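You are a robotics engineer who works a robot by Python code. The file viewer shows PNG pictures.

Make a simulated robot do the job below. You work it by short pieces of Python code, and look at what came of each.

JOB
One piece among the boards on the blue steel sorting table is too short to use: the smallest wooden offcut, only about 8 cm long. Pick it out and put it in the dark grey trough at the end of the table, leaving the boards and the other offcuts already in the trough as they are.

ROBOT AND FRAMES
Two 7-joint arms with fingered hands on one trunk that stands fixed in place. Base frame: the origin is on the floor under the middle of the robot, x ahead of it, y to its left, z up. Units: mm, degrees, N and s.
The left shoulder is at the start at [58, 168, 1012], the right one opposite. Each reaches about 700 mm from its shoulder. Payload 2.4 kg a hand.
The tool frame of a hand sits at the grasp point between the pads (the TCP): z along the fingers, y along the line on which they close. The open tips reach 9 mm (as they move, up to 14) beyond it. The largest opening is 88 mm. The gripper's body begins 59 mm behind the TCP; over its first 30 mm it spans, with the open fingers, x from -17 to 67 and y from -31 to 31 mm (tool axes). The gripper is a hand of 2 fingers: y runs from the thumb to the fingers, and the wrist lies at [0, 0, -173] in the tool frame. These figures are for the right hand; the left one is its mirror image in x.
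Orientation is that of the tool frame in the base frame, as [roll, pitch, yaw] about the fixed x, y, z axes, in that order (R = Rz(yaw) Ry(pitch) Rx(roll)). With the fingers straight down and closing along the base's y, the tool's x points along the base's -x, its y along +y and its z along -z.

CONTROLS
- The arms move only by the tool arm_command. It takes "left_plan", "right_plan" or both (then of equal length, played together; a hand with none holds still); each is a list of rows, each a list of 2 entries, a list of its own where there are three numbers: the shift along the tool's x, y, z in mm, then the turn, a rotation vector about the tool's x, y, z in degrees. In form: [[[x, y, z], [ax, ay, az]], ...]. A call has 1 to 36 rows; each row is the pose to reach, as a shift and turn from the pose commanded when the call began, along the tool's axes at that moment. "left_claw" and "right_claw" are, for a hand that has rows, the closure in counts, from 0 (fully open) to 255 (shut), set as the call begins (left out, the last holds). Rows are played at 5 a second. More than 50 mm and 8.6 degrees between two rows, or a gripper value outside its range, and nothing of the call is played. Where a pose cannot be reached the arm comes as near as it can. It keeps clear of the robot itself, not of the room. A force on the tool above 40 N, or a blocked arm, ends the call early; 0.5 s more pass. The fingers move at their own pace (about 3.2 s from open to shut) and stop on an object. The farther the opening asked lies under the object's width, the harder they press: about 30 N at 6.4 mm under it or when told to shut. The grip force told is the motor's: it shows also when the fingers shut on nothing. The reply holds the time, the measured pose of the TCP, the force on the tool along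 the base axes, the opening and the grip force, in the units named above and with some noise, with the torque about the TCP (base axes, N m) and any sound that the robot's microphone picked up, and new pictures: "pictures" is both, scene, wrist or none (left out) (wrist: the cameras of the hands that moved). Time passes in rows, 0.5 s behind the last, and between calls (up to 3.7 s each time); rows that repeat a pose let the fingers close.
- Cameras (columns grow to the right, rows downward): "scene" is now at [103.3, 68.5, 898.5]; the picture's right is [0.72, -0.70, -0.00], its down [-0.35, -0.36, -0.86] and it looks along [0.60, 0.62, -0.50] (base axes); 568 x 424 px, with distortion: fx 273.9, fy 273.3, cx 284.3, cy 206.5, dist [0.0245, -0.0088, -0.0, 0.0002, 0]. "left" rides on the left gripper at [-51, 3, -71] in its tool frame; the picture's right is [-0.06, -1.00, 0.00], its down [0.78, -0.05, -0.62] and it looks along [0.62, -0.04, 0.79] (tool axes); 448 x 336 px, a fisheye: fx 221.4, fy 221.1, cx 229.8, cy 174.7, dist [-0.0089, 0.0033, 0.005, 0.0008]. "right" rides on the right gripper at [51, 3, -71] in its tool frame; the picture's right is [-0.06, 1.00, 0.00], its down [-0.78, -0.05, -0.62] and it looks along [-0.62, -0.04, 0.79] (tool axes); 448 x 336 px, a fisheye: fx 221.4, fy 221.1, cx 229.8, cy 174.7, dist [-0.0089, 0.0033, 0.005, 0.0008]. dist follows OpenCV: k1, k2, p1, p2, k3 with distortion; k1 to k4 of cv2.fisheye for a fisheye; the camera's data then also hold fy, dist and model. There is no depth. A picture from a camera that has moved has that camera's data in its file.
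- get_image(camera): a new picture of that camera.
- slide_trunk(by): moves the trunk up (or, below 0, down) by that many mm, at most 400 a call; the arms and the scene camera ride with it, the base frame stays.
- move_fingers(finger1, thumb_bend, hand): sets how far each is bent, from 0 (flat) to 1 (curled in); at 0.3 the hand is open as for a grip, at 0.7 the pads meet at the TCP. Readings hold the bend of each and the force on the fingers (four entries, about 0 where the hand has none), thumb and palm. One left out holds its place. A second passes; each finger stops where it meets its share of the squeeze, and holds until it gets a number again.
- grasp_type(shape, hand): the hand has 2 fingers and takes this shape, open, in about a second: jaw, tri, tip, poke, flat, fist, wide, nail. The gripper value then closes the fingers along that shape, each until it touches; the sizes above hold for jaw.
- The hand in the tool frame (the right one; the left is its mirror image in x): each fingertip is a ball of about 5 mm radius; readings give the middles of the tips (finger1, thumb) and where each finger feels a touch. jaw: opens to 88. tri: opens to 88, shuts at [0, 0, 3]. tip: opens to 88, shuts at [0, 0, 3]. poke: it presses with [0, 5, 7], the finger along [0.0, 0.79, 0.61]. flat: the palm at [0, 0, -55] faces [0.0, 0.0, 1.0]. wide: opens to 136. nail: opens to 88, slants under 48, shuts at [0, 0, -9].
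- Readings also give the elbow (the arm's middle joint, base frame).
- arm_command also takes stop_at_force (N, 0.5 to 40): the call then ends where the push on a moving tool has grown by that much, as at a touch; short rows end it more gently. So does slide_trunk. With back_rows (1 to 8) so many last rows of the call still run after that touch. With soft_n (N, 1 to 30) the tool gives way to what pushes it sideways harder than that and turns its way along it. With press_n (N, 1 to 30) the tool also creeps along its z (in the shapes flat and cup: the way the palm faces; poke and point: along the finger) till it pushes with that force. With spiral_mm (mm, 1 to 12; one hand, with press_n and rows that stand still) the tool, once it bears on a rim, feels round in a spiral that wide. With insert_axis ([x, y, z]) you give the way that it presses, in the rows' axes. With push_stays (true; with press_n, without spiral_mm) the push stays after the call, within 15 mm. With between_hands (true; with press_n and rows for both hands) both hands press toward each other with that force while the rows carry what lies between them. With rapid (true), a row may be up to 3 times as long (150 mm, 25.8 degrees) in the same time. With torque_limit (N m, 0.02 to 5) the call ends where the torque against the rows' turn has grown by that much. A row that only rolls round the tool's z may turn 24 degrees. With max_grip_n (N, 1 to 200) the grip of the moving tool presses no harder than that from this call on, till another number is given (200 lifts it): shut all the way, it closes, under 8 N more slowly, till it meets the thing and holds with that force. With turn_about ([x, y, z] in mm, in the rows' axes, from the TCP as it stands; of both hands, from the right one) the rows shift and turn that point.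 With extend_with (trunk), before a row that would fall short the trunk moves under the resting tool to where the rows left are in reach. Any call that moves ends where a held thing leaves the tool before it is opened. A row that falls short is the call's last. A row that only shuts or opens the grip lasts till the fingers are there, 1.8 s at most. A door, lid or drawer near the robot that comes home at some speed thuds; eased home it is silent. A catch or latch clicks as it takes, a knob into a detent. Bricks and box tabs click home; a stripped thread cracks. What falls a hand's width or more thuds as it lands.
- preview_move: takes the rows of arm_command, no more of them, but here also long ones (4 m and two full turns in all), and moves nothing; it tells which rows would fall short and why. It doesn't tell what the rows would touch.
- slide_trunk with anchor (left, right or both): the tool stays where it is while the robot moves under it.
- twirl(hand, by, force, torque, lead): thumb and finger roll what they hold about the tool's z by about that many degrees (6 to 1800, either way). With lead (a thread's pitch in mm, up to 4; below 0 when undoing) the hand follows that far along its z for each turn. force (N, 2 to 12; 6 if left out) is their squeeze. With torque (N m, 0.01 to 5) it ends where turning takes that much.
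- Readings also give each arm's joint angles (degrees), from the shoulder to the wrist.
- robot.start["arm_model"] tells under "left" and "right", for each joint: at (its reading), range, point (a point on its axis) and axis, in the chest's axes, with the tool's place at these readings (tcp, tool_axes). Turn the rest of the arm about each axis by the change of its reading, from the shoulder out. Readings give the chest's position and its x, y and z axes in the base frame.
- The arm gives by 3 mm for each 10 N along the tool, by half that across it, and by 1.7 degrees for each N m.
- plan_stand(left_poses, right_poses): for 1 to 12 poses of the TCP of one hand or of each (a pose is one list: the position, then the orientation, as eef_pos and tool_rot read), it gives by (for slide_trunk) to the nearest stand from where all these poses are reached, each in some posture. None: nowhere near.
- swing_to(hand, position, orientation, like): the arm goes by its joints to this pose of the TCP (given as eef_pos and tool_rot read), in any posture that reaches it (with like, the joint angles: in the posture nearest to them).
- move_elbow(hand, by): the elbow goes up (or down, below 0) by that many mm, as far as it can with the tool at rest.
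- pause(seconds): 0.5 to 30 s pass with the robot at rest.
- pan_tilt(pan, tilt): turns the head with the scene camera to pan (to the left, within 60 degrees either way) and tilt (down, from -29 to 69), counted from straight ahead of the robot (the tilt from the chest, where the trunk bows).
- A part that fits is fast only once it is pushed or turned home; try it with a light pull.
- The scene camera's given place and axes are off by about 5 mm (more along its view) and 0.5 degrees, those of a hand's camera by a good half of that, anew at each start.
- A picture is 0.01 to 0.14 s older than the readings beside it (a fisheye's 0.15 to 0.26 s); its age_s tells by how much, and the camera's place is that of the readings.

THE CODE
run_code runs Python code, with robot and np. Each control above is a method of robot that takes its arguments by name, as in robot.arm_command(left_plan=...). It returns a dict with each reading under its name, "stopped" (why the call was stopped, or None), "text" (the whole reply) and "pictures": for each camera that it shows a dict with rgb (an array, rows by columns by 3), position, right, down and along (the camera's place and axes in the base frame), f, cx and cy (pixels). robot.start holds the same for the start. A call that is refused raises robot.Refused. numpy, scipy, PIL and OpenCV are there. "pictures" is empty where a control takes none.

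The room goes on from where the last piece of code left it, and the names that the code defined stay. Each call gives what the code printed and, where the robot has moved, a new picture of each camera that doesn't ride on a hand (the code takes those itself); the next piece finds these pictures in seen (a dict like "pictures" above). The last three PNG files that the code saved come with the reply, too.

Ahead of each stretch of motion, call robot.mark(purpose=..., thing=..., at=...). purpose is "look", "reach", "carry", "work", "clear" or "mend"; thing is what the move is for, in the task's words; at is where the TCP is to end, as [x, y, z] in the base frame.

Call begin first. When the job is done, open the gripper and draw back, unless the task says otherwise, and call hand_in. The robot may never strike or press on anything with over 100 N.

Request:
begin()

```text
The code runs in /workdir/runs/start0.
clock: 0.0
left_eef_pos: [291.3, 375.7, 1080.0]
left_tool_rot: [-179.8, -0.1, 179.9]
left_force: [-0.2, -1.1, 0.4]
left_wrist_torque: [-0.03, 0.0, -0.02]
left_finger_gap: 88.0
left_finger_force: 0.1
left_shape: jaw
left_bend: [0.3, 0.3]
left_finger forces: [0.0, 0.1, 0.0, 0.0, 0.0, 0.0]
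left_fingertips: [[-0.3, 48.5, 3.3], [-0.2, -50.1, 3.5]]
left_joint angles: [19.1, 119.7, 14.7, 94.6, 123.5, -110.3, 102.0]
left_elbow: [59.4, 396.8, 1152.6]
right_eef_pos: [358.8, -8.4, 1015.6]
right_tool_rot: [-179.9, -0.1, -180.0]
right_force: [-0.5, 0.2, -0.7]
right_wrist_torque: [0.0, 0.01, 0.04]
right_finger_gap: 88.1
right_finger_force: 0.0
right_shape: jaw
right_bend: [0.3, 0.3]
right_finger forces: [0.0, 0.1, 0.1, 0.1, 0.1, 0.0]
right_fingertips: [[-0.5, 48.6, 4.2], [-0.4, -49.1, 2.5]]
right_joint angles: [110.4, 18.3, -65.8, 98.8, 106.6, -115.2, -3.4]
right_elbow: [315.5, -228.7, 1078.1]
trunk travel left (down, up): [-243.0, 607.0]
chest position: [41.3, 0.1, 1014.9]
chest axes: [[0.9879, -0.0002, -0.1552], [0.0, 1.0, -0.0014], [0.1552, 0.0013, 0.9879]]
head pan, tilt: [45.9, 30.0]
at 0 s; pictures: scene
```

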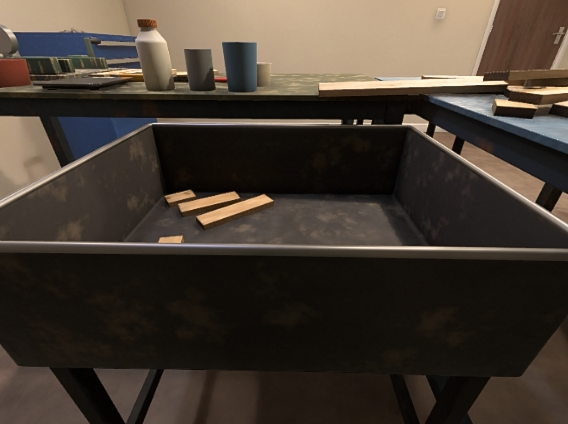

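```python
import numpy as np, cv2
from PIL import Image
print({k:(v if k not in('pictures','text') else None) for k,v in robot.start.items()})
p0=robot.start['pictures']['scene']
print({k:v for k,v in p0.items() if k!='rgb'})
Image.fromarray(p0['rgb']).resize((1136,848),Image.LANCZOS).save('s0.png')
robot.mark(purpose="look",thing="boards on the sorting table",at=[358.8,-8.4,1015.6])
r=robot.pan_tilt(pan=0,tilt=20)
print(r['text'])
p1=r['pictures']['scene']
print({k:v for k,v in p1.items() if k!='rgb'})
Image.fromarray(p1['rgb']).resize((1136,848),Image.LANCZOS).save('s1.png')
```

```text
{'stopped': None, 'text': None, 'clock': 0.0, 'left_eef_pos': [291.3, 375.7, 1080.0], 'left_tool_rot': [-179.8, -0.1, 179.9], 'left_force': [-0.2, -1.1, 0.4], 'left_wrist_torque': [-0.03, 0.0, -0.02], 'left_finger_gap': 88.0, 'left_finger_force': 0.1, 'left_shape': 'jaw', 'left_bend': [0.3, 0.3], 'left_finger forces': [0.0, 0.1, 0.0, 0.0, 0.0, 0.0], 'left_fingertips': [[-0.3, 48.5, 3.3], [-0.2, -50.1, 3.5]], 'left_joint angles': [19.1, 119.7, 14.7, 94.6, 123.5, -110.3, 102.0], 'left_elbow': [59.4, 396.8, 1152.6], 'right_eef_pos': [358.8, -8.4, 1015.6], 'right_tool_rot': [-179.9, -0.1, -180.0], 'right_force': [-0.5, 0.2, -0.7], 'right_wrist_torque': [0.0, 0.01, 0.04], 'right_finger_gap': 88.1, 'right_finger_force': 0.0, 'right_shape': 'jaw', 'right_bend': [0.3, 0.3], 'right_finger forces': [0.0, 0.1, 0.1, 0.1, 0.1, 0.0], 'right_fingertips': [[-0.5, 48.6, 4.2], [-0.4, -49.1, 2.5]], 'right_joint angles': [110.4, 18.3, -65.8, 98.8, 106.6, -115.2, -3.4], 'right_elbow': [315.5, -228.7, 1078.1], 'trunk travel left (down, up)': [-243.0, 607.0], 'chest position': [41.3, 0.1, 1014.9], 'chest axes': [[0.9879, -0.0002, -0.1552], [0.0, 1.0, -0.0014], [0.1552, 0.0013, 0.9879]], 'head pan, tilt': [45.9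, 30.0], 'pictures': None, 'arm_model': {'left': {'at': [19.07, 119.74, 14.66, 94.61, 123.49, -110.32, 101.99], 'range': [[-66.0, 170.0], [-23.0, 147.0], [-147.0, 147.0], [2.0, 144.0], [-164.0, 164.0], [-115.0, 115.0], [-172.0, 172.0]], 'point': [[16.6, 102.3, 0.2], [16.6, 166.4, 0.2], [3.3, 236.8, 38.3], [-4.6, 397.6, 141.7], [60.8, 405.4, 194.6], [205.3, 372.3, 277.2], [213.9, 372.4, 222.9]], 'axis': [[0.0002, -1.0, -0.0014], [0.944, -0.0002, 0.3299], [0.1638, -0.8676, -0.4695], [0.5159, 0.481, -0.7089], [-0.8513, 0.1954, -0.487], [-0.2049, -0.9782, -0.0344], [-0.1574, -0.0017, 0.9875]], 'slides': [False, False, False, False, False, False, False], 'tcp': [232.5, 372.6, 106.3], 'tool_axes': [[-0.9875, 0.0, -0.1574], [-0.0003, 1.0, 0.0017], [0.1574, 0.0017, -0.9875]]}, 'right': {'at': [110.43, 18.29, -65.75, 98.84, 106.59, -115.17, -3.37], 'range': [[-66.0, 170.0], [-23.0, 147.0], [-147.0, 147.0], [2.0, 144.0], [-164.0, 164.0], [-115.0, 115.0], [-172.0, 172.0]], 'point': [[16.7, -105.1, -0.1], [16.7, -169.2, -0.2], [88.8, -194.7, 26.9], [260.4, -230.4, 103.5], [283.8, -163.1, 148.9], [281.3, -9.8, 221.7], [289.9, -9.8, 167.4]], 'axis': [[0.0002, -1.0, -0.0014], [0.3522, 0.0013, -0.9359], [0.8887, -0.3141, 0.334], [-0.4416, -0.3911, 0.8075], [-0.015, 0.9031, 0.4292], [0.9858, -0.0584, 0.1573], [0.1577, 0.001, -0.9875]], 'slides': [False, False, False, False, False, False, False], 'tcp': [308.6, -9.6, 50.8], 'tool_axes': [[-0.9875, -0.0003, -0.1577], [-0.0005, 1.0, 0.001], [0.1577, 0.001, -0.9875]]}}}
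{'position': array([103.3,  68.5, 898.5]), 'right': array([ 0.7185, -0.6955, -0.0014]), 'down': array([-0.3507, -0.3606, -0.8643]), 'along': array([ 0.6006,  0.6215, -0.503 ]), 'f': 273.9, 'cx': 284.3, 'cy': 206.5, 'fy': 273.3, 'dist': array([ 0.0245, -0.0088, -0.    ,  0.0002,  0.    ]), 'model': 'radial', 'age_s': 0.109}
clock: 1.5
left_eef_pos: [291.2, 375.4, 1080.1]
left_tool_rot: [-179.8, -0.1, 179.9]
left_force: [-0.8, 0.3, 0.0]
left_wrist_torque: [0.01, 0.01, 0.0]
left_finger_gap: 88.0
left_finger_force: 0.0
left_shape: jaw
left_bend: [0.3, 0.3]
left_finger forces: [0.0, 0.0, 0.0, 0.0, 0.0, 0.0]
left_fingertips: [[-0.3, 48.5, 3.3], [-0.2, -50.1, 3.5]]
left_joint angles: [19.0, 119.8, 14.7, 94.6, 123.6, -110.3, 102.0]
left_elbow: [59.4, 396.8, 1152.6]
right_eef_pos: [358.6, -8.7, 1015.9]
right_tool_rot: [-179.8, -0.2, -180.0]
right_force: [-0.6, -0.4, 0.6]
right_wrist_torque: [0.01, -0.04, 0.02]
right_finger_gap: 88.1
right_finger_force: 0.0
right_shape: jaw
right_bend: [0.3, 0.3]
right_finger forces: [0.1, 0.0, 0.0, 0.0, 0.0, 0.0]
right_fingertips: [[-0.5, 48.6, 4.2], [-0.4, -49.1, 2.5]]
right_joint angles: [110.5, 18.3, -65.7, 98.8, 106.7, -115.3, -3.4]
right_elbow: [314.6, -227.9, 1076.1]
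trunk travel left (down, up): [-243.0, 607.0]
chest position: [41.4, 0.0, 1014.9]
chest axes: [[0.9879, -0.0002, -0.1552], [0.0, 1.0, -0.0013], [0.1552, 0.0013, 0.9879]]
head pan, tilt: [0.0, 20.0]
{'position': array([134.8,   1.3, 915. ]), 'right': array([ 5.0e-04, -1.0e+00,  1.3e-03]), 'down': array([-0.3459, -0.0014, -0.9383]), 'along': array([ 9.383e-01,  1.000e-04, -3.459e-01]), 'f': 273.9, 'cx': 284.3, 'cy': 206.5, 'fy': 273.3, 'dist': array([ 0.0245, -0.0088, -0.    ,  0.0002,  0.    ]), 'model': 'radial', 'age_s': 0.107}
at 2 s; pictures: scene, s0.png, s1.png
```

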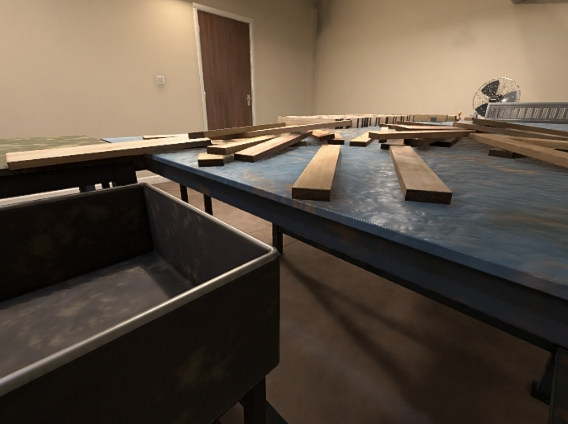

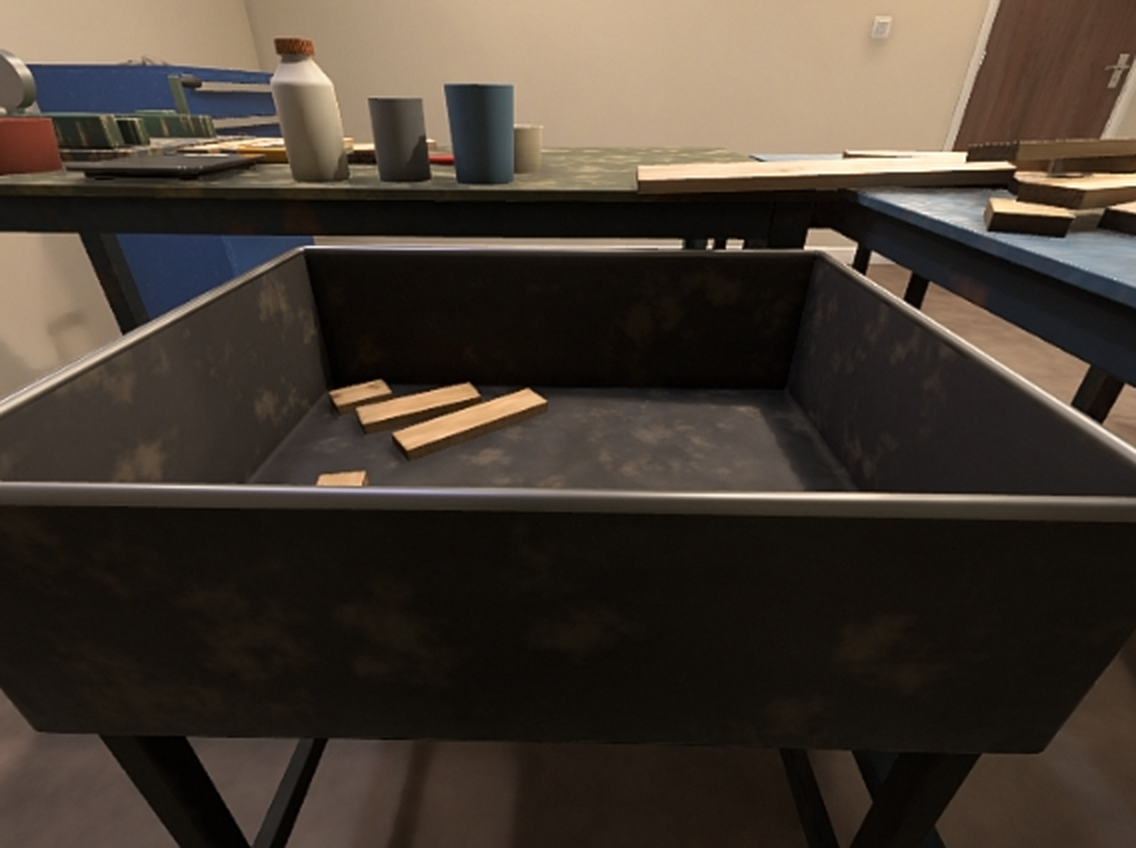

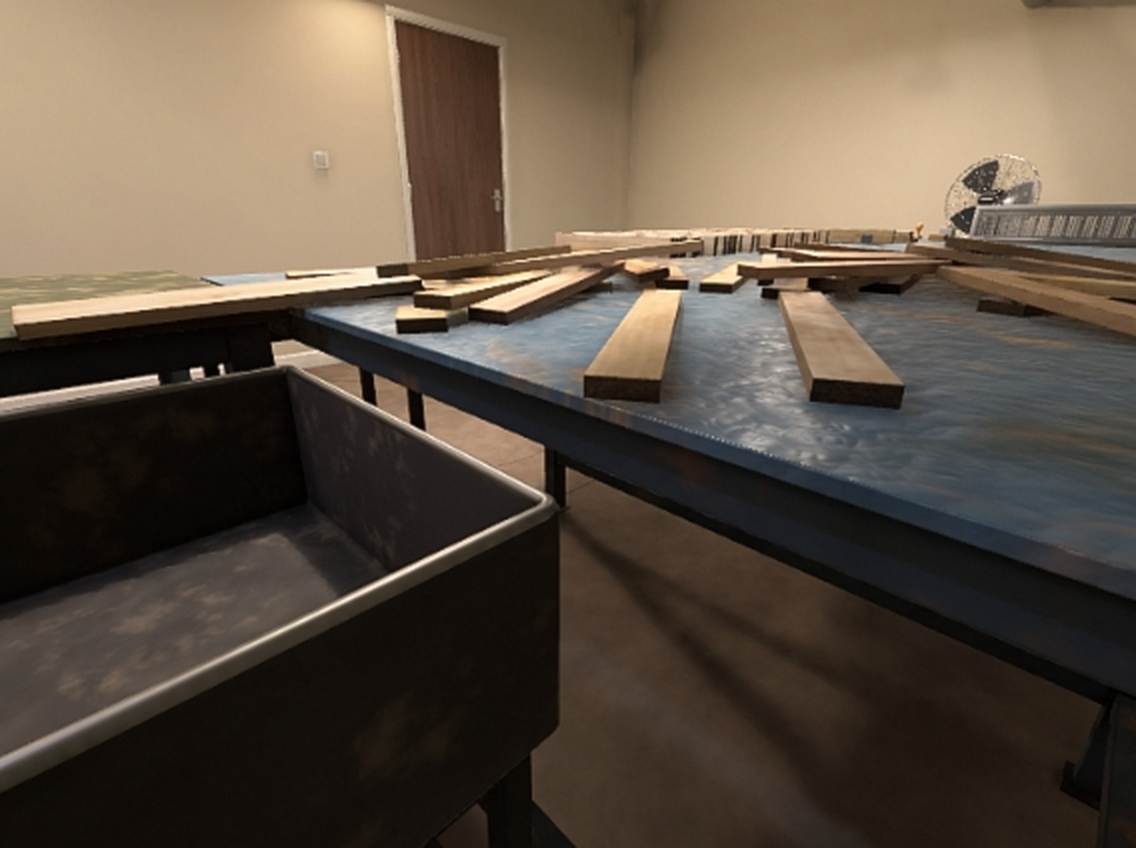

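```python
def show(p,name,s=2,crop=None):
    im=Image.fromarray(p['rgb'])
    if crop: im=im.crop(crop)
    im.resize((int(im.width*s),int(im.height*s)),Image.LANCZOS).save(name)
def grab(c):
    r=robot.get_image(camera=c)
    return r['pictures'][c]
pl0=grab('left'); pr0=grab('right')
for p in (pl0,pr0): print({k:v for k,v in p.items() if k!='rgb'})
show(pl0,'l0.png',2.5); show(pr0,'r0.png',2.5)
show(p1,'s1c.png',6,(140,100,330,200))
```

```text
{'position': array([ 342.9,  378.4, 1151.3]), 'right': array([ 0.0605, -0.9982,  0.0014]), 'down': array([-0.7825, -0.0466,  0.6209]), 'along': array([-0.6197, -0.0386, -0.7839]), 'f': 221.4, 'cx': 229.8, 'cy': 174.7, 'fy': 221.1, 'dist': array([-0.0089,  0.0033,  0.005 ,  0.0008]), 'model': 'fisheye', 'age_s': 0.21}
{'position': array([ 305.8,   -4.3, 1087.3]), 'right': array([ 0.061 ,  0.9981, -0.0026]), 'down': array([ 0.7848, -0.0464,  0.6179]), 'along': array([ 0.6167, -0.0397, -0.7862]), 'f': 221.4, 'cx': 229.8, 'cy': 174.7, 'fy': 221.1, 'dist': array([-0.0089,  0.0033,  0.005 ,  0.0008]), 'model': 'fisheye', 'age_s': 0.169}
at 2 s; pictures: l0.png, r0.png, s1c.png
```

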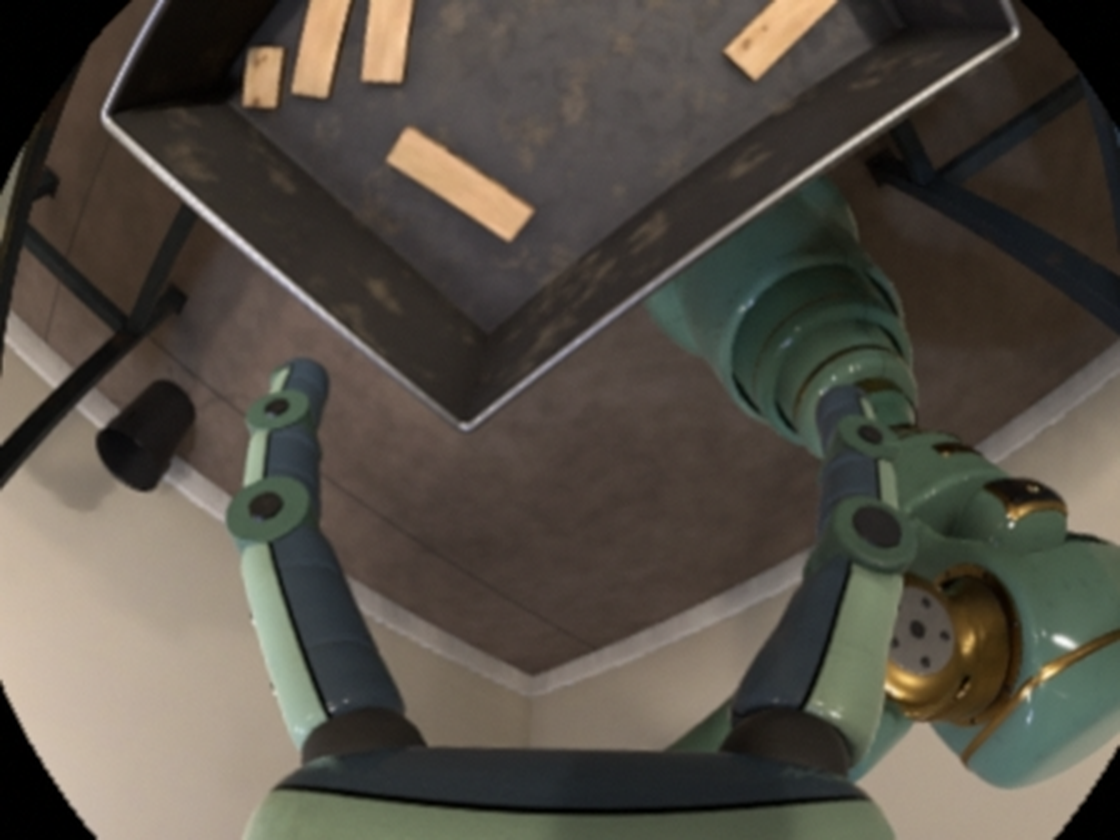

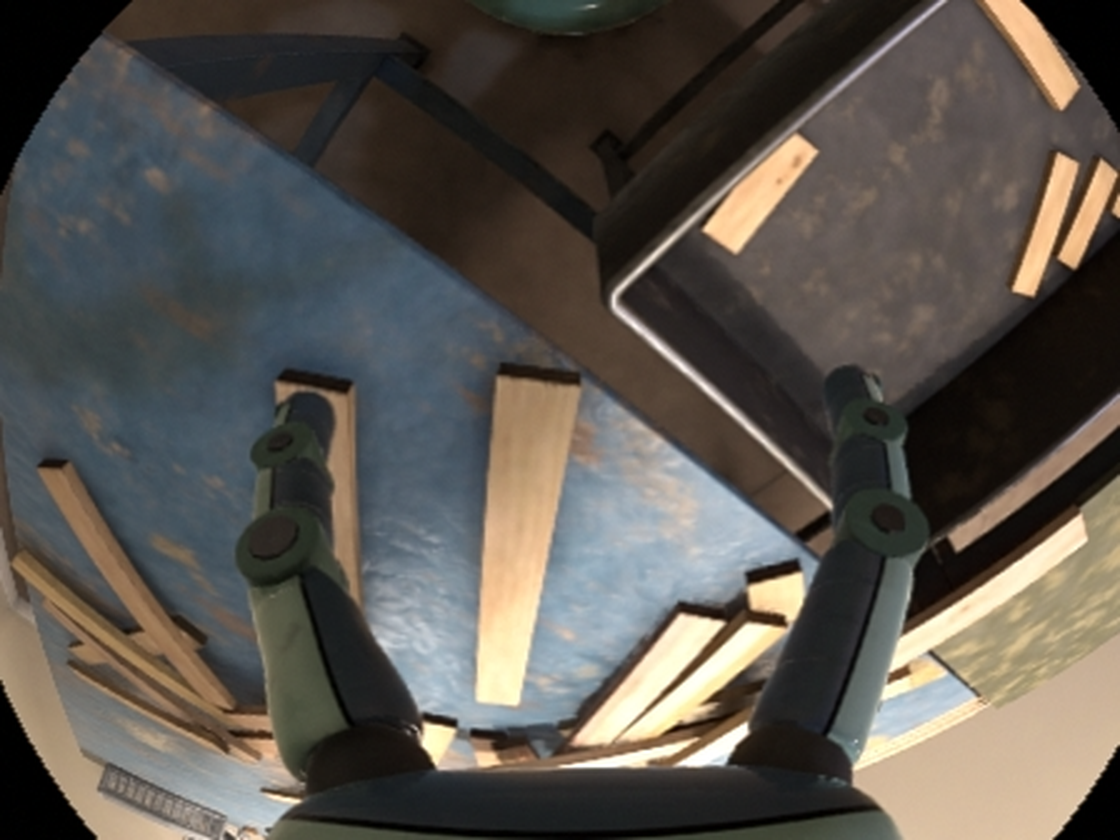

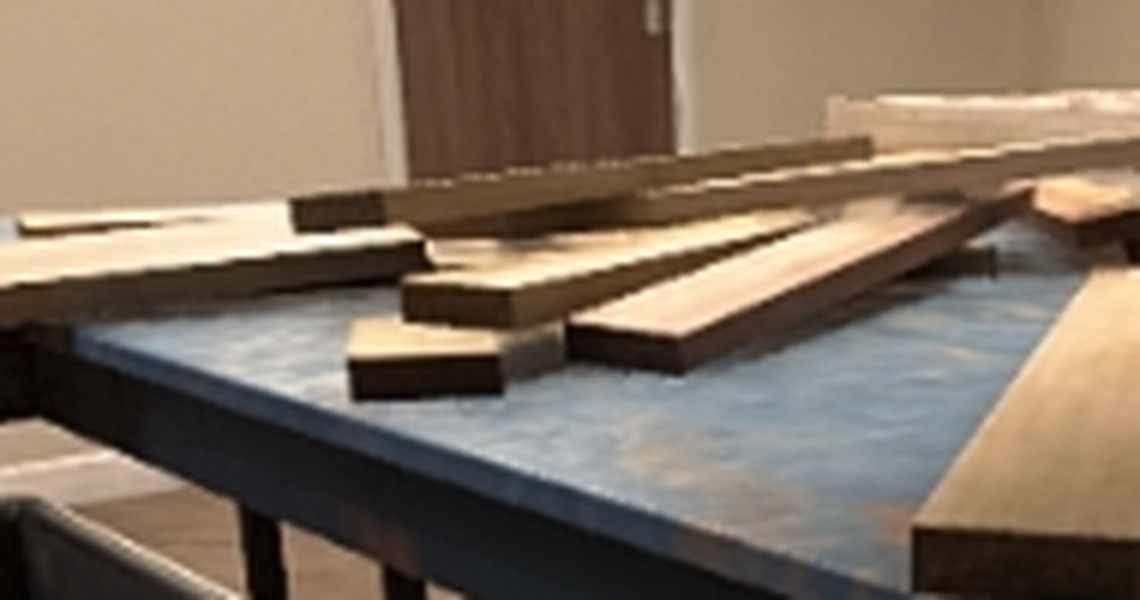

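```python
def ray(p,u,v):
    K=np.array([[p['f'],0,p['cx']],[0,p['fy'],p['cy']],[0,0,1]])
    pt=np.array([[[u,v]]],dtype=np.float64)
    if p['model']=='fisheye':
        x=(u-p['cx'])/p['f']; y=(v-p['cy'])/p['fy']; td=np.hypot(x,y); t=td; k=p['dist']
        for _ in range(20): t=td/(1+k[0]*t**2+k[1]*t**4+k[2]*t**6+k[3]*t**8)
        d=np.array([np.sin(t)*x/td,np.sin(t)*y/td,np.cos(t)])
    else:
        n=cv2.undistortPoints(pt,K,np.array(p['dist']))[0,0]; d=np.array([n[0],n[1],1])
    R=np.array([p['right'],p['down'],p['along']]).T
    d=R@d
    return np.array(p['position'],float),d/np.linalg.norm(d)
def proj(p,X):
    X=np.atleast_2d(np.array(X,float))
    R=np.array([p['right'],p['down'],p['along']])
    c=(X-np.array(p['position']))@R.T
    k=p['dist']
    if p['model']=='fisheye':
        r=np.hypot(c[:,0],c[:,1]); t=np.arctan2(r,c[:,2]); td=t*(1+k[0]*t**2+k[1]*t**4+k[2]*t**6+k[3]*t**8)
        x=td*c[:,0]/r; y=td*c[:,1]/r
    else:
        x0=c[:,0]/c[:,2]; y0=c[:,1]/c[:,2]; r2=x0**2+y0**2; s=1+k[0]*r2+k[1]*r2**2+k[4]*r2**3
        x=x0*s+2*k[2]*x0*y0+k[3]*(r2+2*x0**2); y=y0*s+k[2]*(r2+2*y0**2)+2*k[3]*x0*y0
    return np.stack([x*p['f']+p['cx'],y*p['fy']+p['cy']],1)
def tri(*obs):
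    A=np.zeros((3,3));b=np.zeros(3);rs=[]
    for p,u,v in obs:
        o,d=ray(p,u,v);M=np.eye(3)-np.outer(d,d);A+=M;b+=M@o;rs.append((o,M))
    X=np.linalg.solve(A,b)
    return X.round(1),[round(float(np.linalg.norm(M@(X-o))),1) for o,M in rs]
def onz(p,u,v,z):
    o,d=ray(p,u,v);return (o+d*(z-o[2])/d[2]).round(1)
def px(u,v,s,o=(0,0)): return ((u+.5)/s-.5+o[0],(v+.5)/s-.5+o[1])
print('mid board',tri((p1,*px(584,397,2)),(pr0,*px(580,372,2.5))))
print(tri((p1,*px(659,402,2)),(pr0,*px(500,363,2.5))))
print(tri((p1,*px(584,377,2)),(pr0,*px(580,385,2.5))))
print(tri((p1,*px(811,401,2)),(pr0,*px(352,381,2.5))))
print(tri((p1,*px(901,408,2)),(pr0,*px(283,369,2.5))))
print('block')
o=(140,100)
print(tri((p1,*px(352,400,6,o)),(pr0,*px(797,560,2.5))))
print(tri((p1,*px(503,394,6,o)),(pr0,*px(746,572,2.5))))
print(tri((p1,*px(348,360,6,o)),(pr0,*px(801,571,2.5))))
print(tri((p1,*px(500,355,6,o)),(pr0,*px(748,584,2.5))))
print('board end')
print(tri((p1,*px(403,283,6,o)),(pr0,*px(786,626,2.5))))
print(tri((p1,*px(512,290,6,o)),(pr0,*px(746,621,2.5))))
show(pr0,'r0c.png',8,(220,200,360,320))
show(p0,'s0c.png',8,(460,55,568,135))
```

```text
mid board (array([481.5, -10.7, 799. ]), [2.1, 2.1])
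(array([472. , -59. , 798.9]), [1.9, 1.9])
(array([482.1, -10.7, 812.7]), [2.3, 2.3])
(array([ 477.5, -159.6,  798. ]), [1.7, 1.7])
(array([ 462.9, -209.2,  798.3]), [1.1, 1.1])
block
(array([679.8, 170.6, 799.5]), [3.5, 3.5])
(array([689.4, 123.3, 800. ]), [2.4, 2.4])
(array([678.3, 170.1, 813.2]), [3.3, 3.3])
(array([689.4, 122.9, 813.2]), [2.8, 2.8])
board end
(array([740.7, 166.9, 829.6]), [3.4, 3.4])
(array([723.1, 124.1, 830. ]), [3.2, 3.2])
at 2 s; pictures: r0c.png, s0c.png
```

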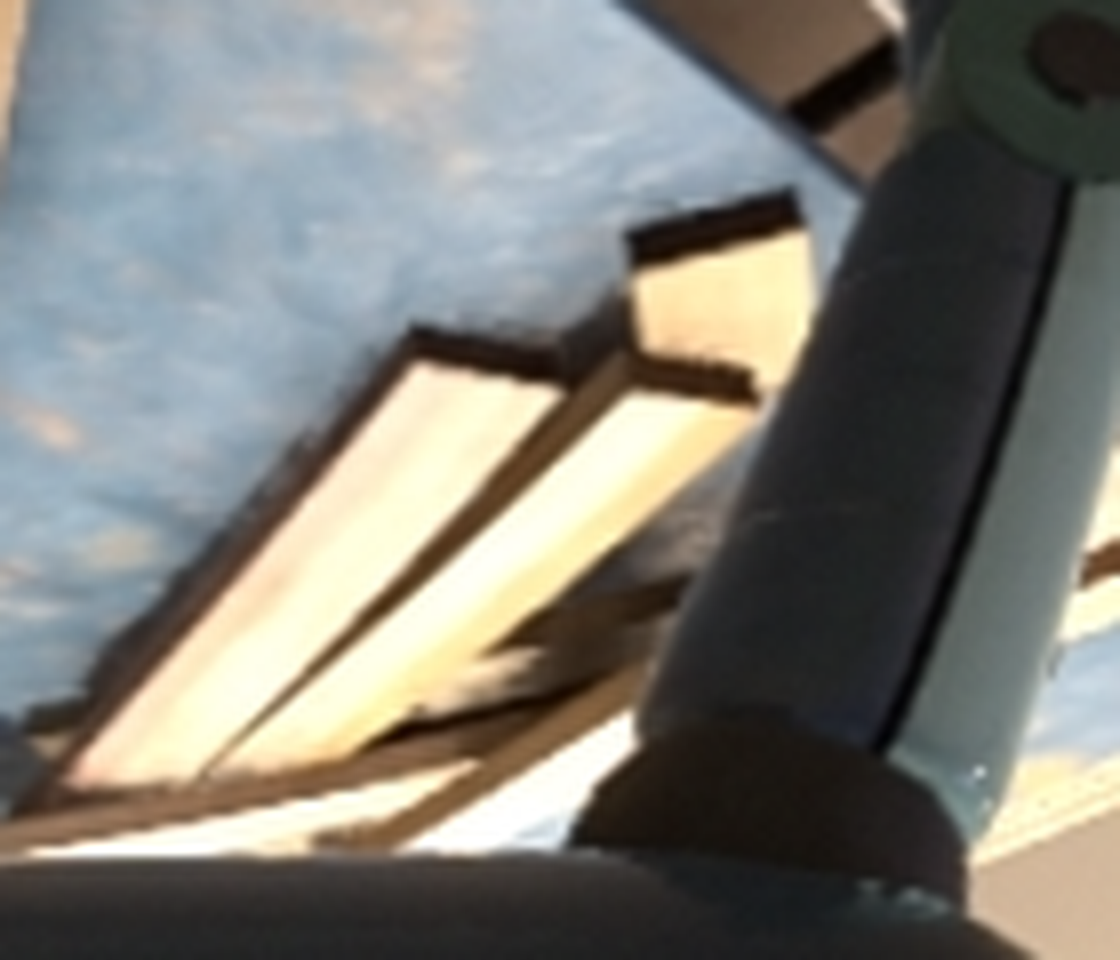

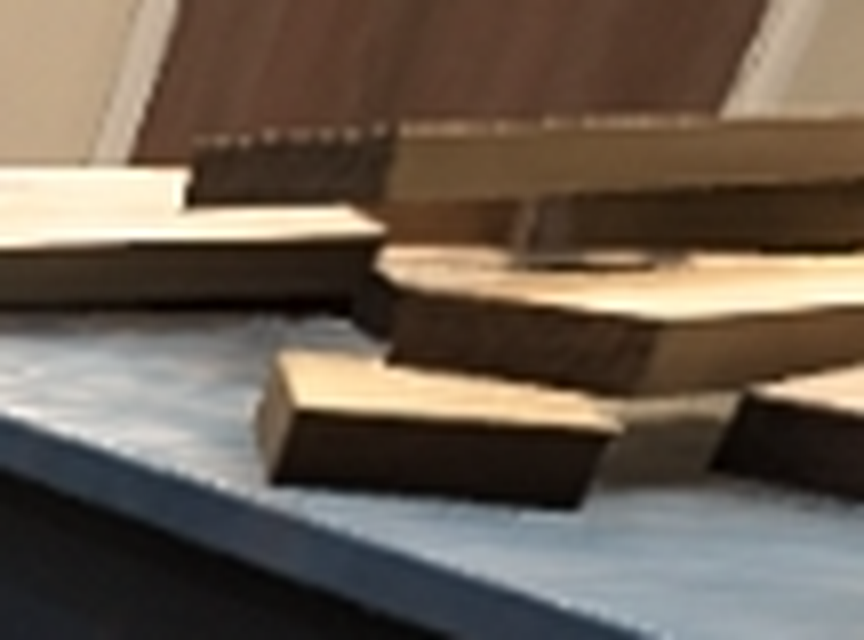

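```python
def topview(p,z,xr,yr,s,name=None,grid=100):
    xs=np.arange(xr[1],xr[0],-1/s); ys=np.arange(yr[1],yr[0],-1/s)
    X,Y=np.meshgrid(xs,ys,indexing='ij')
    P=np.stack([X.ravel(),Y.ravel(),np.full(X.size,z)],1)
    uv=proj(p,P)
    front=((P-p['position'])@p['along'])
    if p['model']!='fisheye':
        c=(P-p['position']); cosang=front/np.linalg.norm(c,axis=1); uv[cosang<0.55]=-10
    uv=uv.reshape(*X.shape,2).astype(np.float32)
    im=cv2.remap(np.ascontiguousarray(p['rgb']),uv[...,0],uv[...,1],cv2.INTER_CUBIC)
    for x in range(int(np.ceil(xr[0]/grid)*grid),xr[1],grid):
        r=int((xr[1]-x)*s)
        cv2.putText(im,str(x),(2,r-2),0,0.4,(255,0,0),1)
        for y in range(int(np.ceil(yr[0]/grid)*grid),yr[1],grid):
            c=int((yr[1]-y)*s); cv2.drawMarker(im,(c,r),(255,0,0),cv2.MARKER_CROSS,6,1)
    for y in range(int(np.ceil(yr[0]/grid)*grid),yr[1],grid):
        c=int((yr[1]-y)*s); cv2.putText(im,str(y),(c+2,12),0,0.4,(255,0,0),1)
    if name: Image.fromarray(im).save(name)
    return im
def grabavg(c,n=6):
    ps=[grab(c) for _ in range(n)]
    p=dict(ps[-1]); p['rgb']=np.mean([q['rgb'].astype(float) for q in ps],0).round().astype(np.uint8)
    for k in ('position','right','down','along'): p[k]=np.mean([q[k] for q in ps],0)
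    return p
pr0=grabavg('right'); p1=grabavg('scene'); pl0=grabavg('left')
topview(pr0,813,(0,1500),(-900,800),0.7,'t0.png')
show(p1,'s1d.png',5,(300,95,568,185))
# trough
print('rim corner',tri((p1,*px(553,500,2)),(pr0,*px(615,299,2.5)),(pl0,*px(1016,33,2.5))))
print('rim far left',tri((p0,*px(303,248,2)),(pl0,*px(106,118,2.5))))
print('rim far right',tri((p0,*px(820,252,2)),(p1,*px(288,367,2))))
print('floor far left',tri((p0,*px(331,383,2)),(pl0,*px(235,100,2.5))))
print('offcut',tri((p0,*px(393,433,2)),(pl0,*px(362,81,2.5))),tri((p0,*px(406,451,2)),(pl0,*px(402,82,2.5))))
```

```text
rim corner (array([464.8,  13. , 729.2]), [1.3, 0.1, 1.3])
rim far left (array([349.8, 798. , 732.3]), [0.5, 0.5])
rim far right (array([758. , 329.9, 741.3]), [1.6, 1.6])
floor far left (array([331.9, 756.9, 565.2]), [2.9, 2.9])
offcut (array([333.4, 600.9, 556.6]), [1.1, 1.1]) (array([327.1, 557.5, 555.2]), [2.6, 2.6])
at 2 s; pictures: t0.png, s1d.png
```

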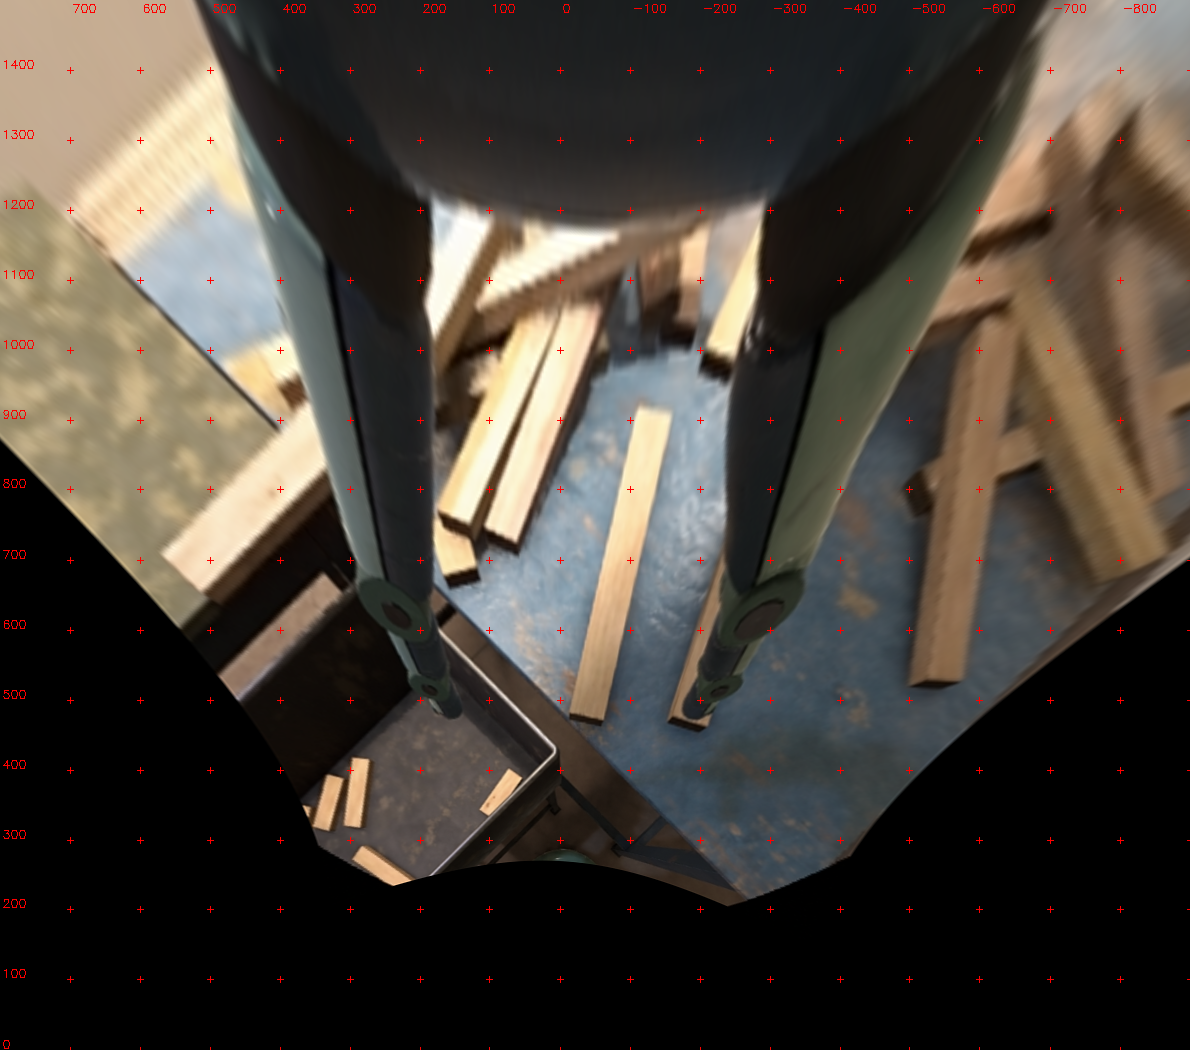

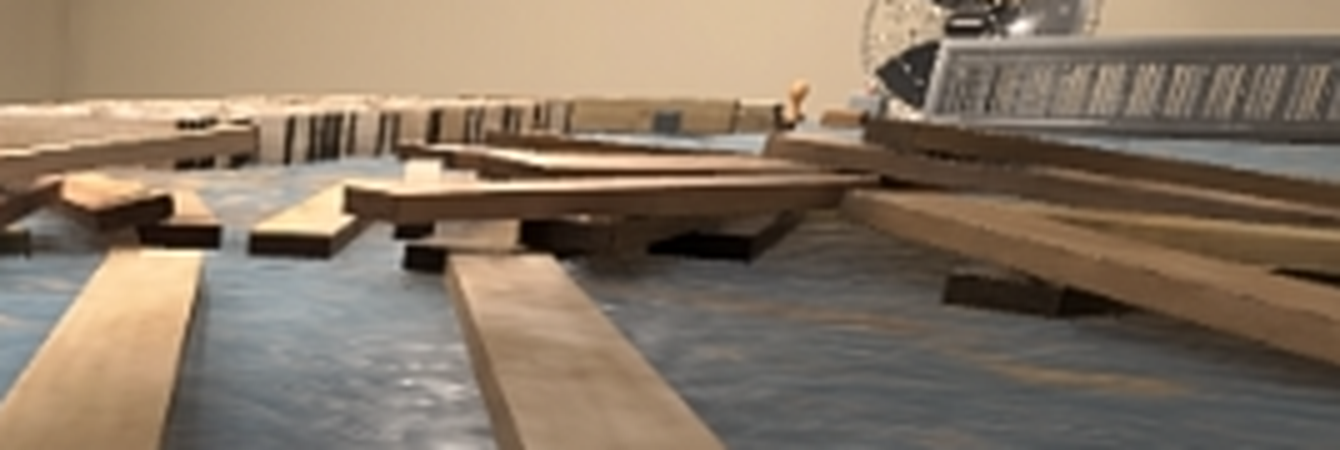

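```python
from scipy.spatial.transform import Rotation as Rot, Slerp
def Rof(rpy): return Rot.from_euler('xyz',rpy,degrees=True).as_matrix()
def rpy(R): return Rot.from_matrix(R).as_euler('xyz',degrees=True).round(2).tolist()
def Rg(head,tilt,flip=False):
    # fingers down, leaning forward (along heading) by tilt; closing across heading
    h=np.array([np.cos(np.radians(head)),np.sin(np.radians(head)),0])
    z=np.sin(np.radians(tilt))*h+np.array([0,0,-np.cos(np.radians(tilt))])
    y=np.array([-h[1],h[0],0])*(-1 if flip else 1)
    return np.array([np.cross(y,z),y,z]).T
G=[703,150,807]
for tilt in (0,15,25,35,45,55):
    for flip in (False,True):
        pose=G+rpy(Rg(12,tilt,flip))
        try: a=robot.plan_stand(left_poses=[pose]); a=a['text']
        except Exception as e: a=str(e)
        try: b=robot.plan_stand(right_poses=[pose]); b=b['text']
        except Exception as e: b=str(e)
        print(tilt,flip,'L',a,'| R',b)
print(robot.plan_stand(left_poses=[[420,330,552]+rpy(Rg(12,0))]))
topview(pr0,557,(0,900),(-50,900),1,'t1.png')
topview(pl0,557,(0,900),(-50,900),1,'t2.png')
```

```text
0 False L by: None | R by: None
0 True L by: None | R by: None
15 False L by: None | R by: None
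15 True L by: None | R by: None
25 False L by: None | R by: None
25 True L by: None | R by: None
35 False L by: None | R by: None
35 True L by: None | R by: None
45 False L by: None | R by: None
45 True L by: None | R by: None
55 False L by: -200.0 | R by: None
55 True L by: -200.0 | R by: None
{'stopped': None, 'text': 'by: -100.0', 'by': -100.0, 'pictures': {}}
at 2 s; pictures: scene, t1.png, t2.png
```

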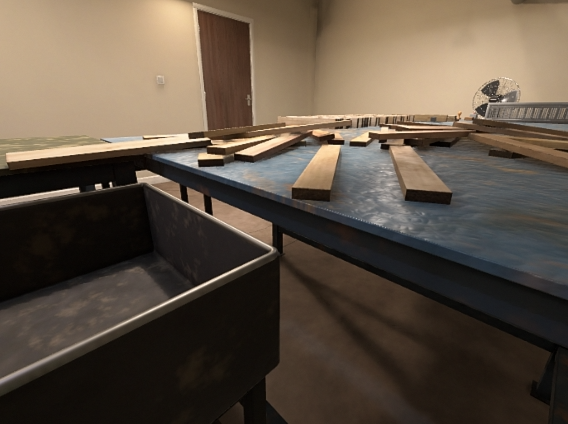

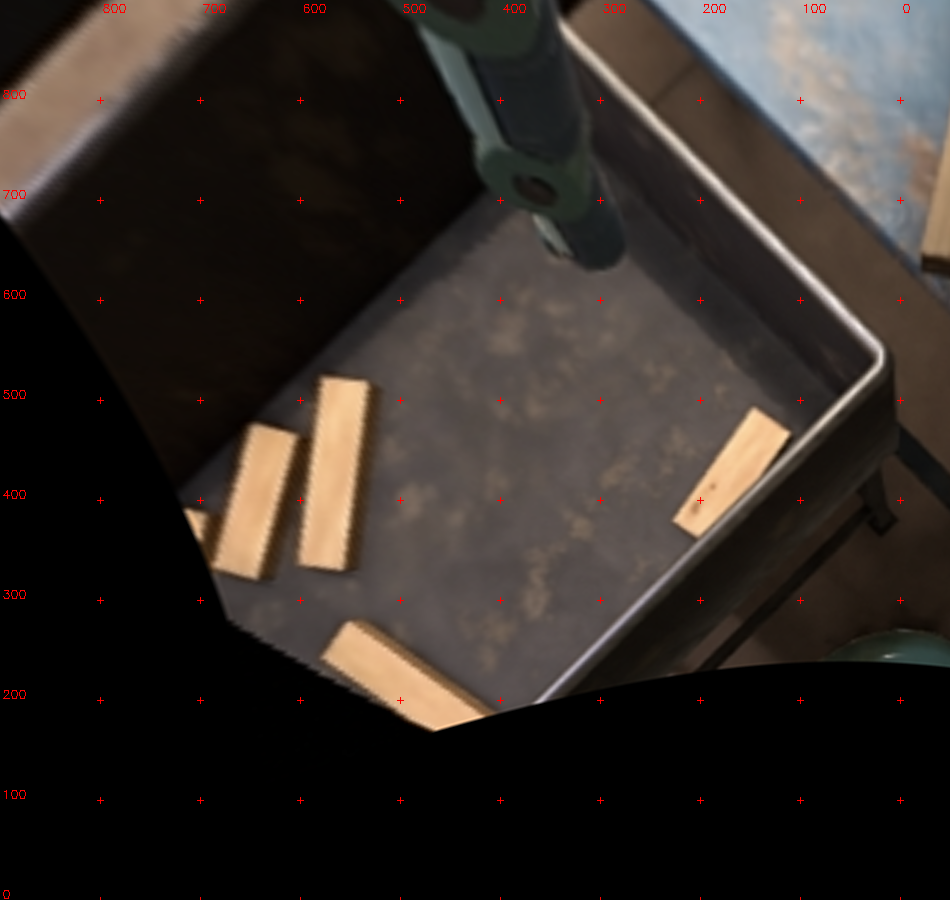

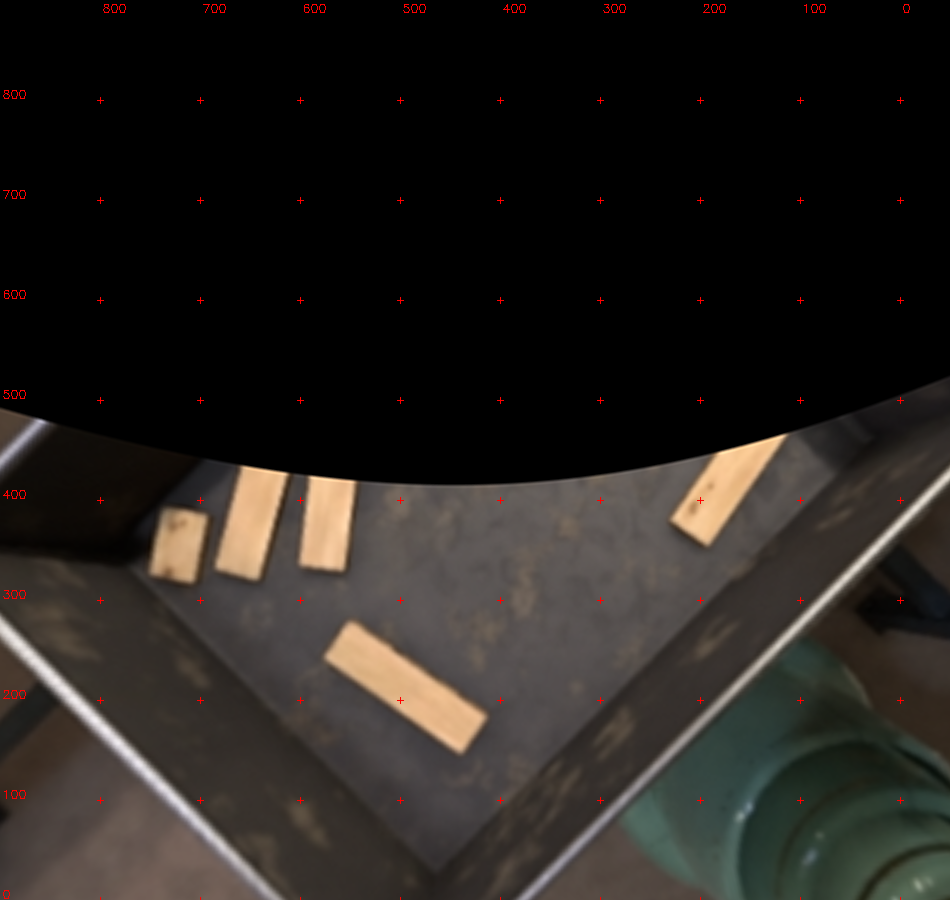

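```python
robot.mark(purpose="look",thing="right part of the sorting table",at=[358.8,-8.4,1015.6])
r=robot.pan_tilt(pan=-50,tilt=20)
p2=grabavg('scene')
show(p2,'s2.png',2.2)
```

```text
at 3 s; pictures: scene, s2.png
```

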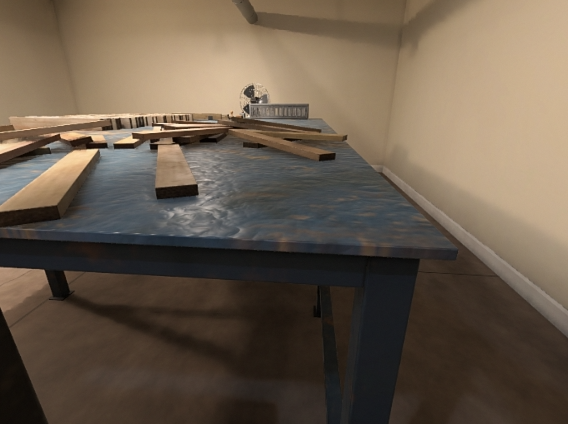

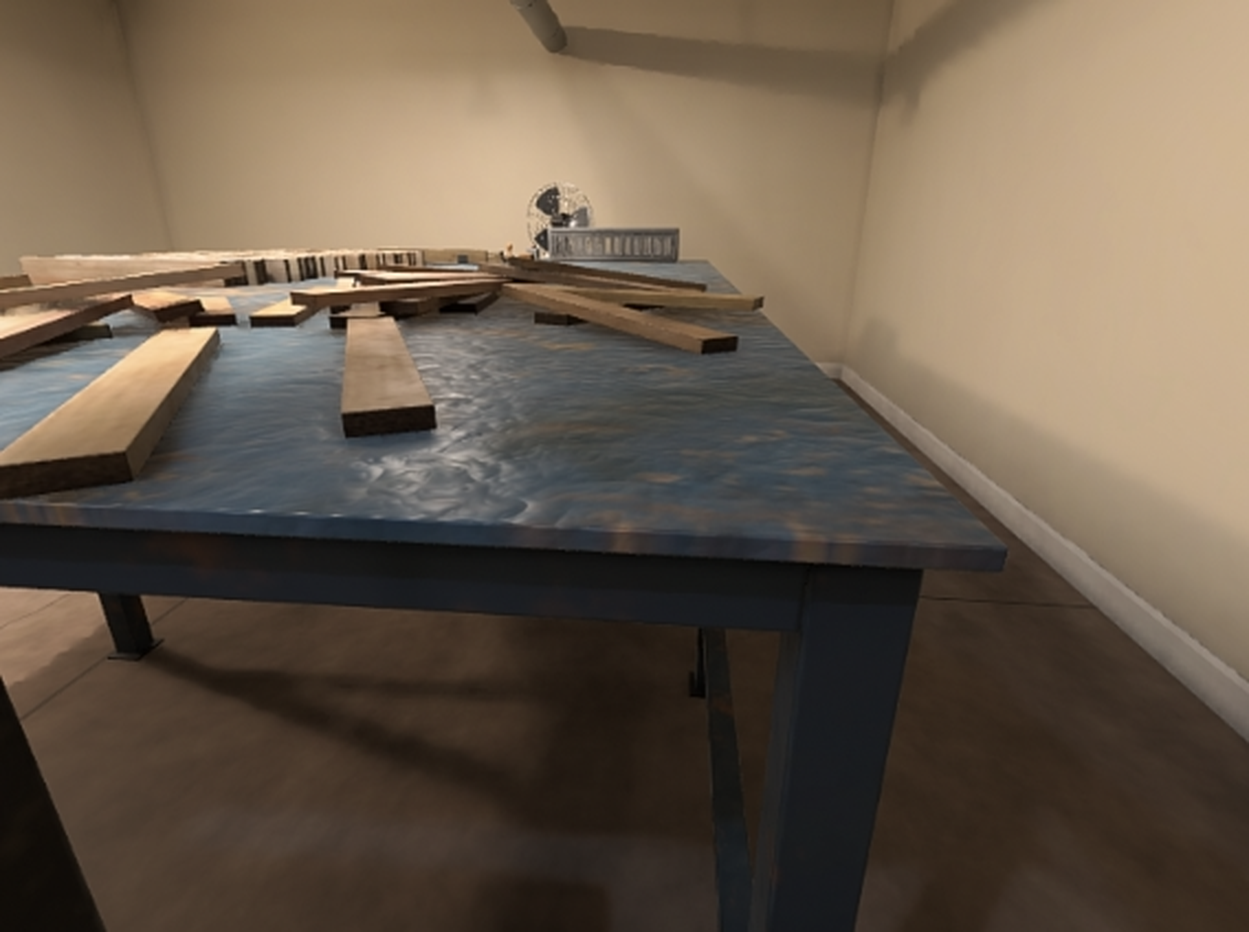

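```python
o=(460,55)
for nm,uv in dict(NL=(296,408),NR=(622,430),FL=(283,351),bL=(378,265),bR=(662,320)).items():
    print(nm,onz(p0,*px(*uv,8,o),813 if nm[0]!='b' else 829))
G=[700,149,807]
for tilt in (40,45,48,50,52,55,58,60,65,70,75,80):
    pose=G+rpy(Rg(12,tilt))
    print(tilt,robot.plan_stand(left_poses=[pose])['by'])
# reach limit by x for vertical tool at some heights
for z in (807,700,600):
    out=[]
    for x in range(440,700,20):
        out.append((x,robot.plan_stand(left_poses=[[x,168,z]+rpy(Rg(0,0))])['by']))
    print(z,out)
def rows(P0,R0,poses):
    return [[(R0.T@(np.array(P)-P0)).round(2).tolist(),Rot.from_matrix(R0.T@R).as_rotvec(degrees=True).round(3).tolist()] for P,R in poses]
PL=np.array(robot.start['left_eef_pos']);RL=Rof(robot.start['left_tool_rot'])
for tilt in (40,45,50,55,60,65):
    r=robot.preview_move(left_plan=rows(PL,RL,[([620,135,900],Rg(12,tilt)),(G,Rg(12,tilt))]))
    print(tilt,r['text'])
```

```text
NL [681.1 168.5 813. ]
NR [696.6 118.7 813. ]
FL [760.5 188.7 813. ]
bL [792.3 182.4 829. ]
bR [730.7 123.  829. ]
40 None
45 -200.0
48 -200.0
50 -200.0
52 -200.0
55 -200.0
58 -200.0
60 -200.0
65 -200.0
70 -200.0
75 -200.0
80 -200.0
807 [(440, 0.0), (460, 0.0), (480, -100.0), (500, -100.0), (520, -100.0), (540, -100.0), (560, -100.0), (580, None), (600, None), (620, None), (640, None), (660, None), (680, None)]
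700 [(440, 0.0), (460, -100.0), (480, -100.0), (500, -200.0), (520, -200.0), (540, -200.0), (560, -200.0), (580, -200.0), (600, None), (620, None), (640, None), (660, None), (680, None)]
600 [(440, -100.0), (460, -100.0), (480, -200.0), (500, -200.0), (520, -200.0), (540, -200.0), (560, -200.0), (580, -200.0), (600, None), (620, None), (640, None), (660, None), (680, None)]
40 left hand would fall short: row 1, 2 (row 1: joint 1, 2 at its end (1 is at the shoulder); short by 41.0 mm and 4.0 degrees; the last pose is in reach with the trunk moved by -100.0 mm; with extend_with the robot looks for a place from which the rows are in reach)
left fingertips at the last pose, as now bent (base frame): [[691.0, 198.0, 806.0], [712.0, 101.0, 806.0]]
45 left hand would fall short: row 1, 2 (row 1: joint 1, 2 at its end (1 is at the shoulder); short by 33.0 mm and 3.0 degrees; the last pose is in reach with the trunk moved by -50.0 mm; with extend_with the robot looks for a place from which the rows are in reach)
left fingertips at the last pose, as now bent (base frame): [[691.0, 198.0, 807.0], [712.0, 101.0, 806.0]]
50 left hand would fall short: row 1, 2 (row 1: joint 1, 2 at its end (1 is at the shoulder); short by 28.0 mm and 3.0 degrees; another posture of the arm reaches the last pose; with extend_with the robot looks for a place from which the rows are in reach)
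left fingertips at the last pose, as now bent (base frame): [[692.0, 198.0, 807.0], [712.0, 101.0, 806.0]]
55 left hand would fall short: row 1, 2 (row 1: joint 1, 2, 7 at its end (1 is at the shoulder); short by 24.0 mm and 3.0 degrees; another posture of the arm reaches the last pose; with extend_with the robot looks for a place from which the rows are in reach)
left fingertips at the last pose, as now bent (base frame): [[692.0, 198.0, 807.0], [712.0, 101.0, 807.0]]
60 left hand would fall short: row 1, 2 (row 1: joint 1, 7 at its end (1 is at the shoulder); short by 45.0 mm and 6.0 degrees; another posture of the arm reaches the last pose; with extend_with the robot looks for a place from which the rows are in reach)
left fingertips at the last pose, as now bent (base frame): [[692.0, 198.0, 807.0], [713.0, 101.0, 807.0]]
65 left hand would fall short: row 1, 2 (row 1: joint 1, 7 at its end (1 is at the shoulder); short by 62.0 mm and 9.0 degrees; another posture of the arm reaches the last pose; with extend_with the robot looks for a place from which the rows are in reach)
left fingertips at the last pose, as now bent (base frame): [[692.0, 198.0, 807.0], [713.0, 101.0, 807.0]]
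at 3 s; pictures: scene
```

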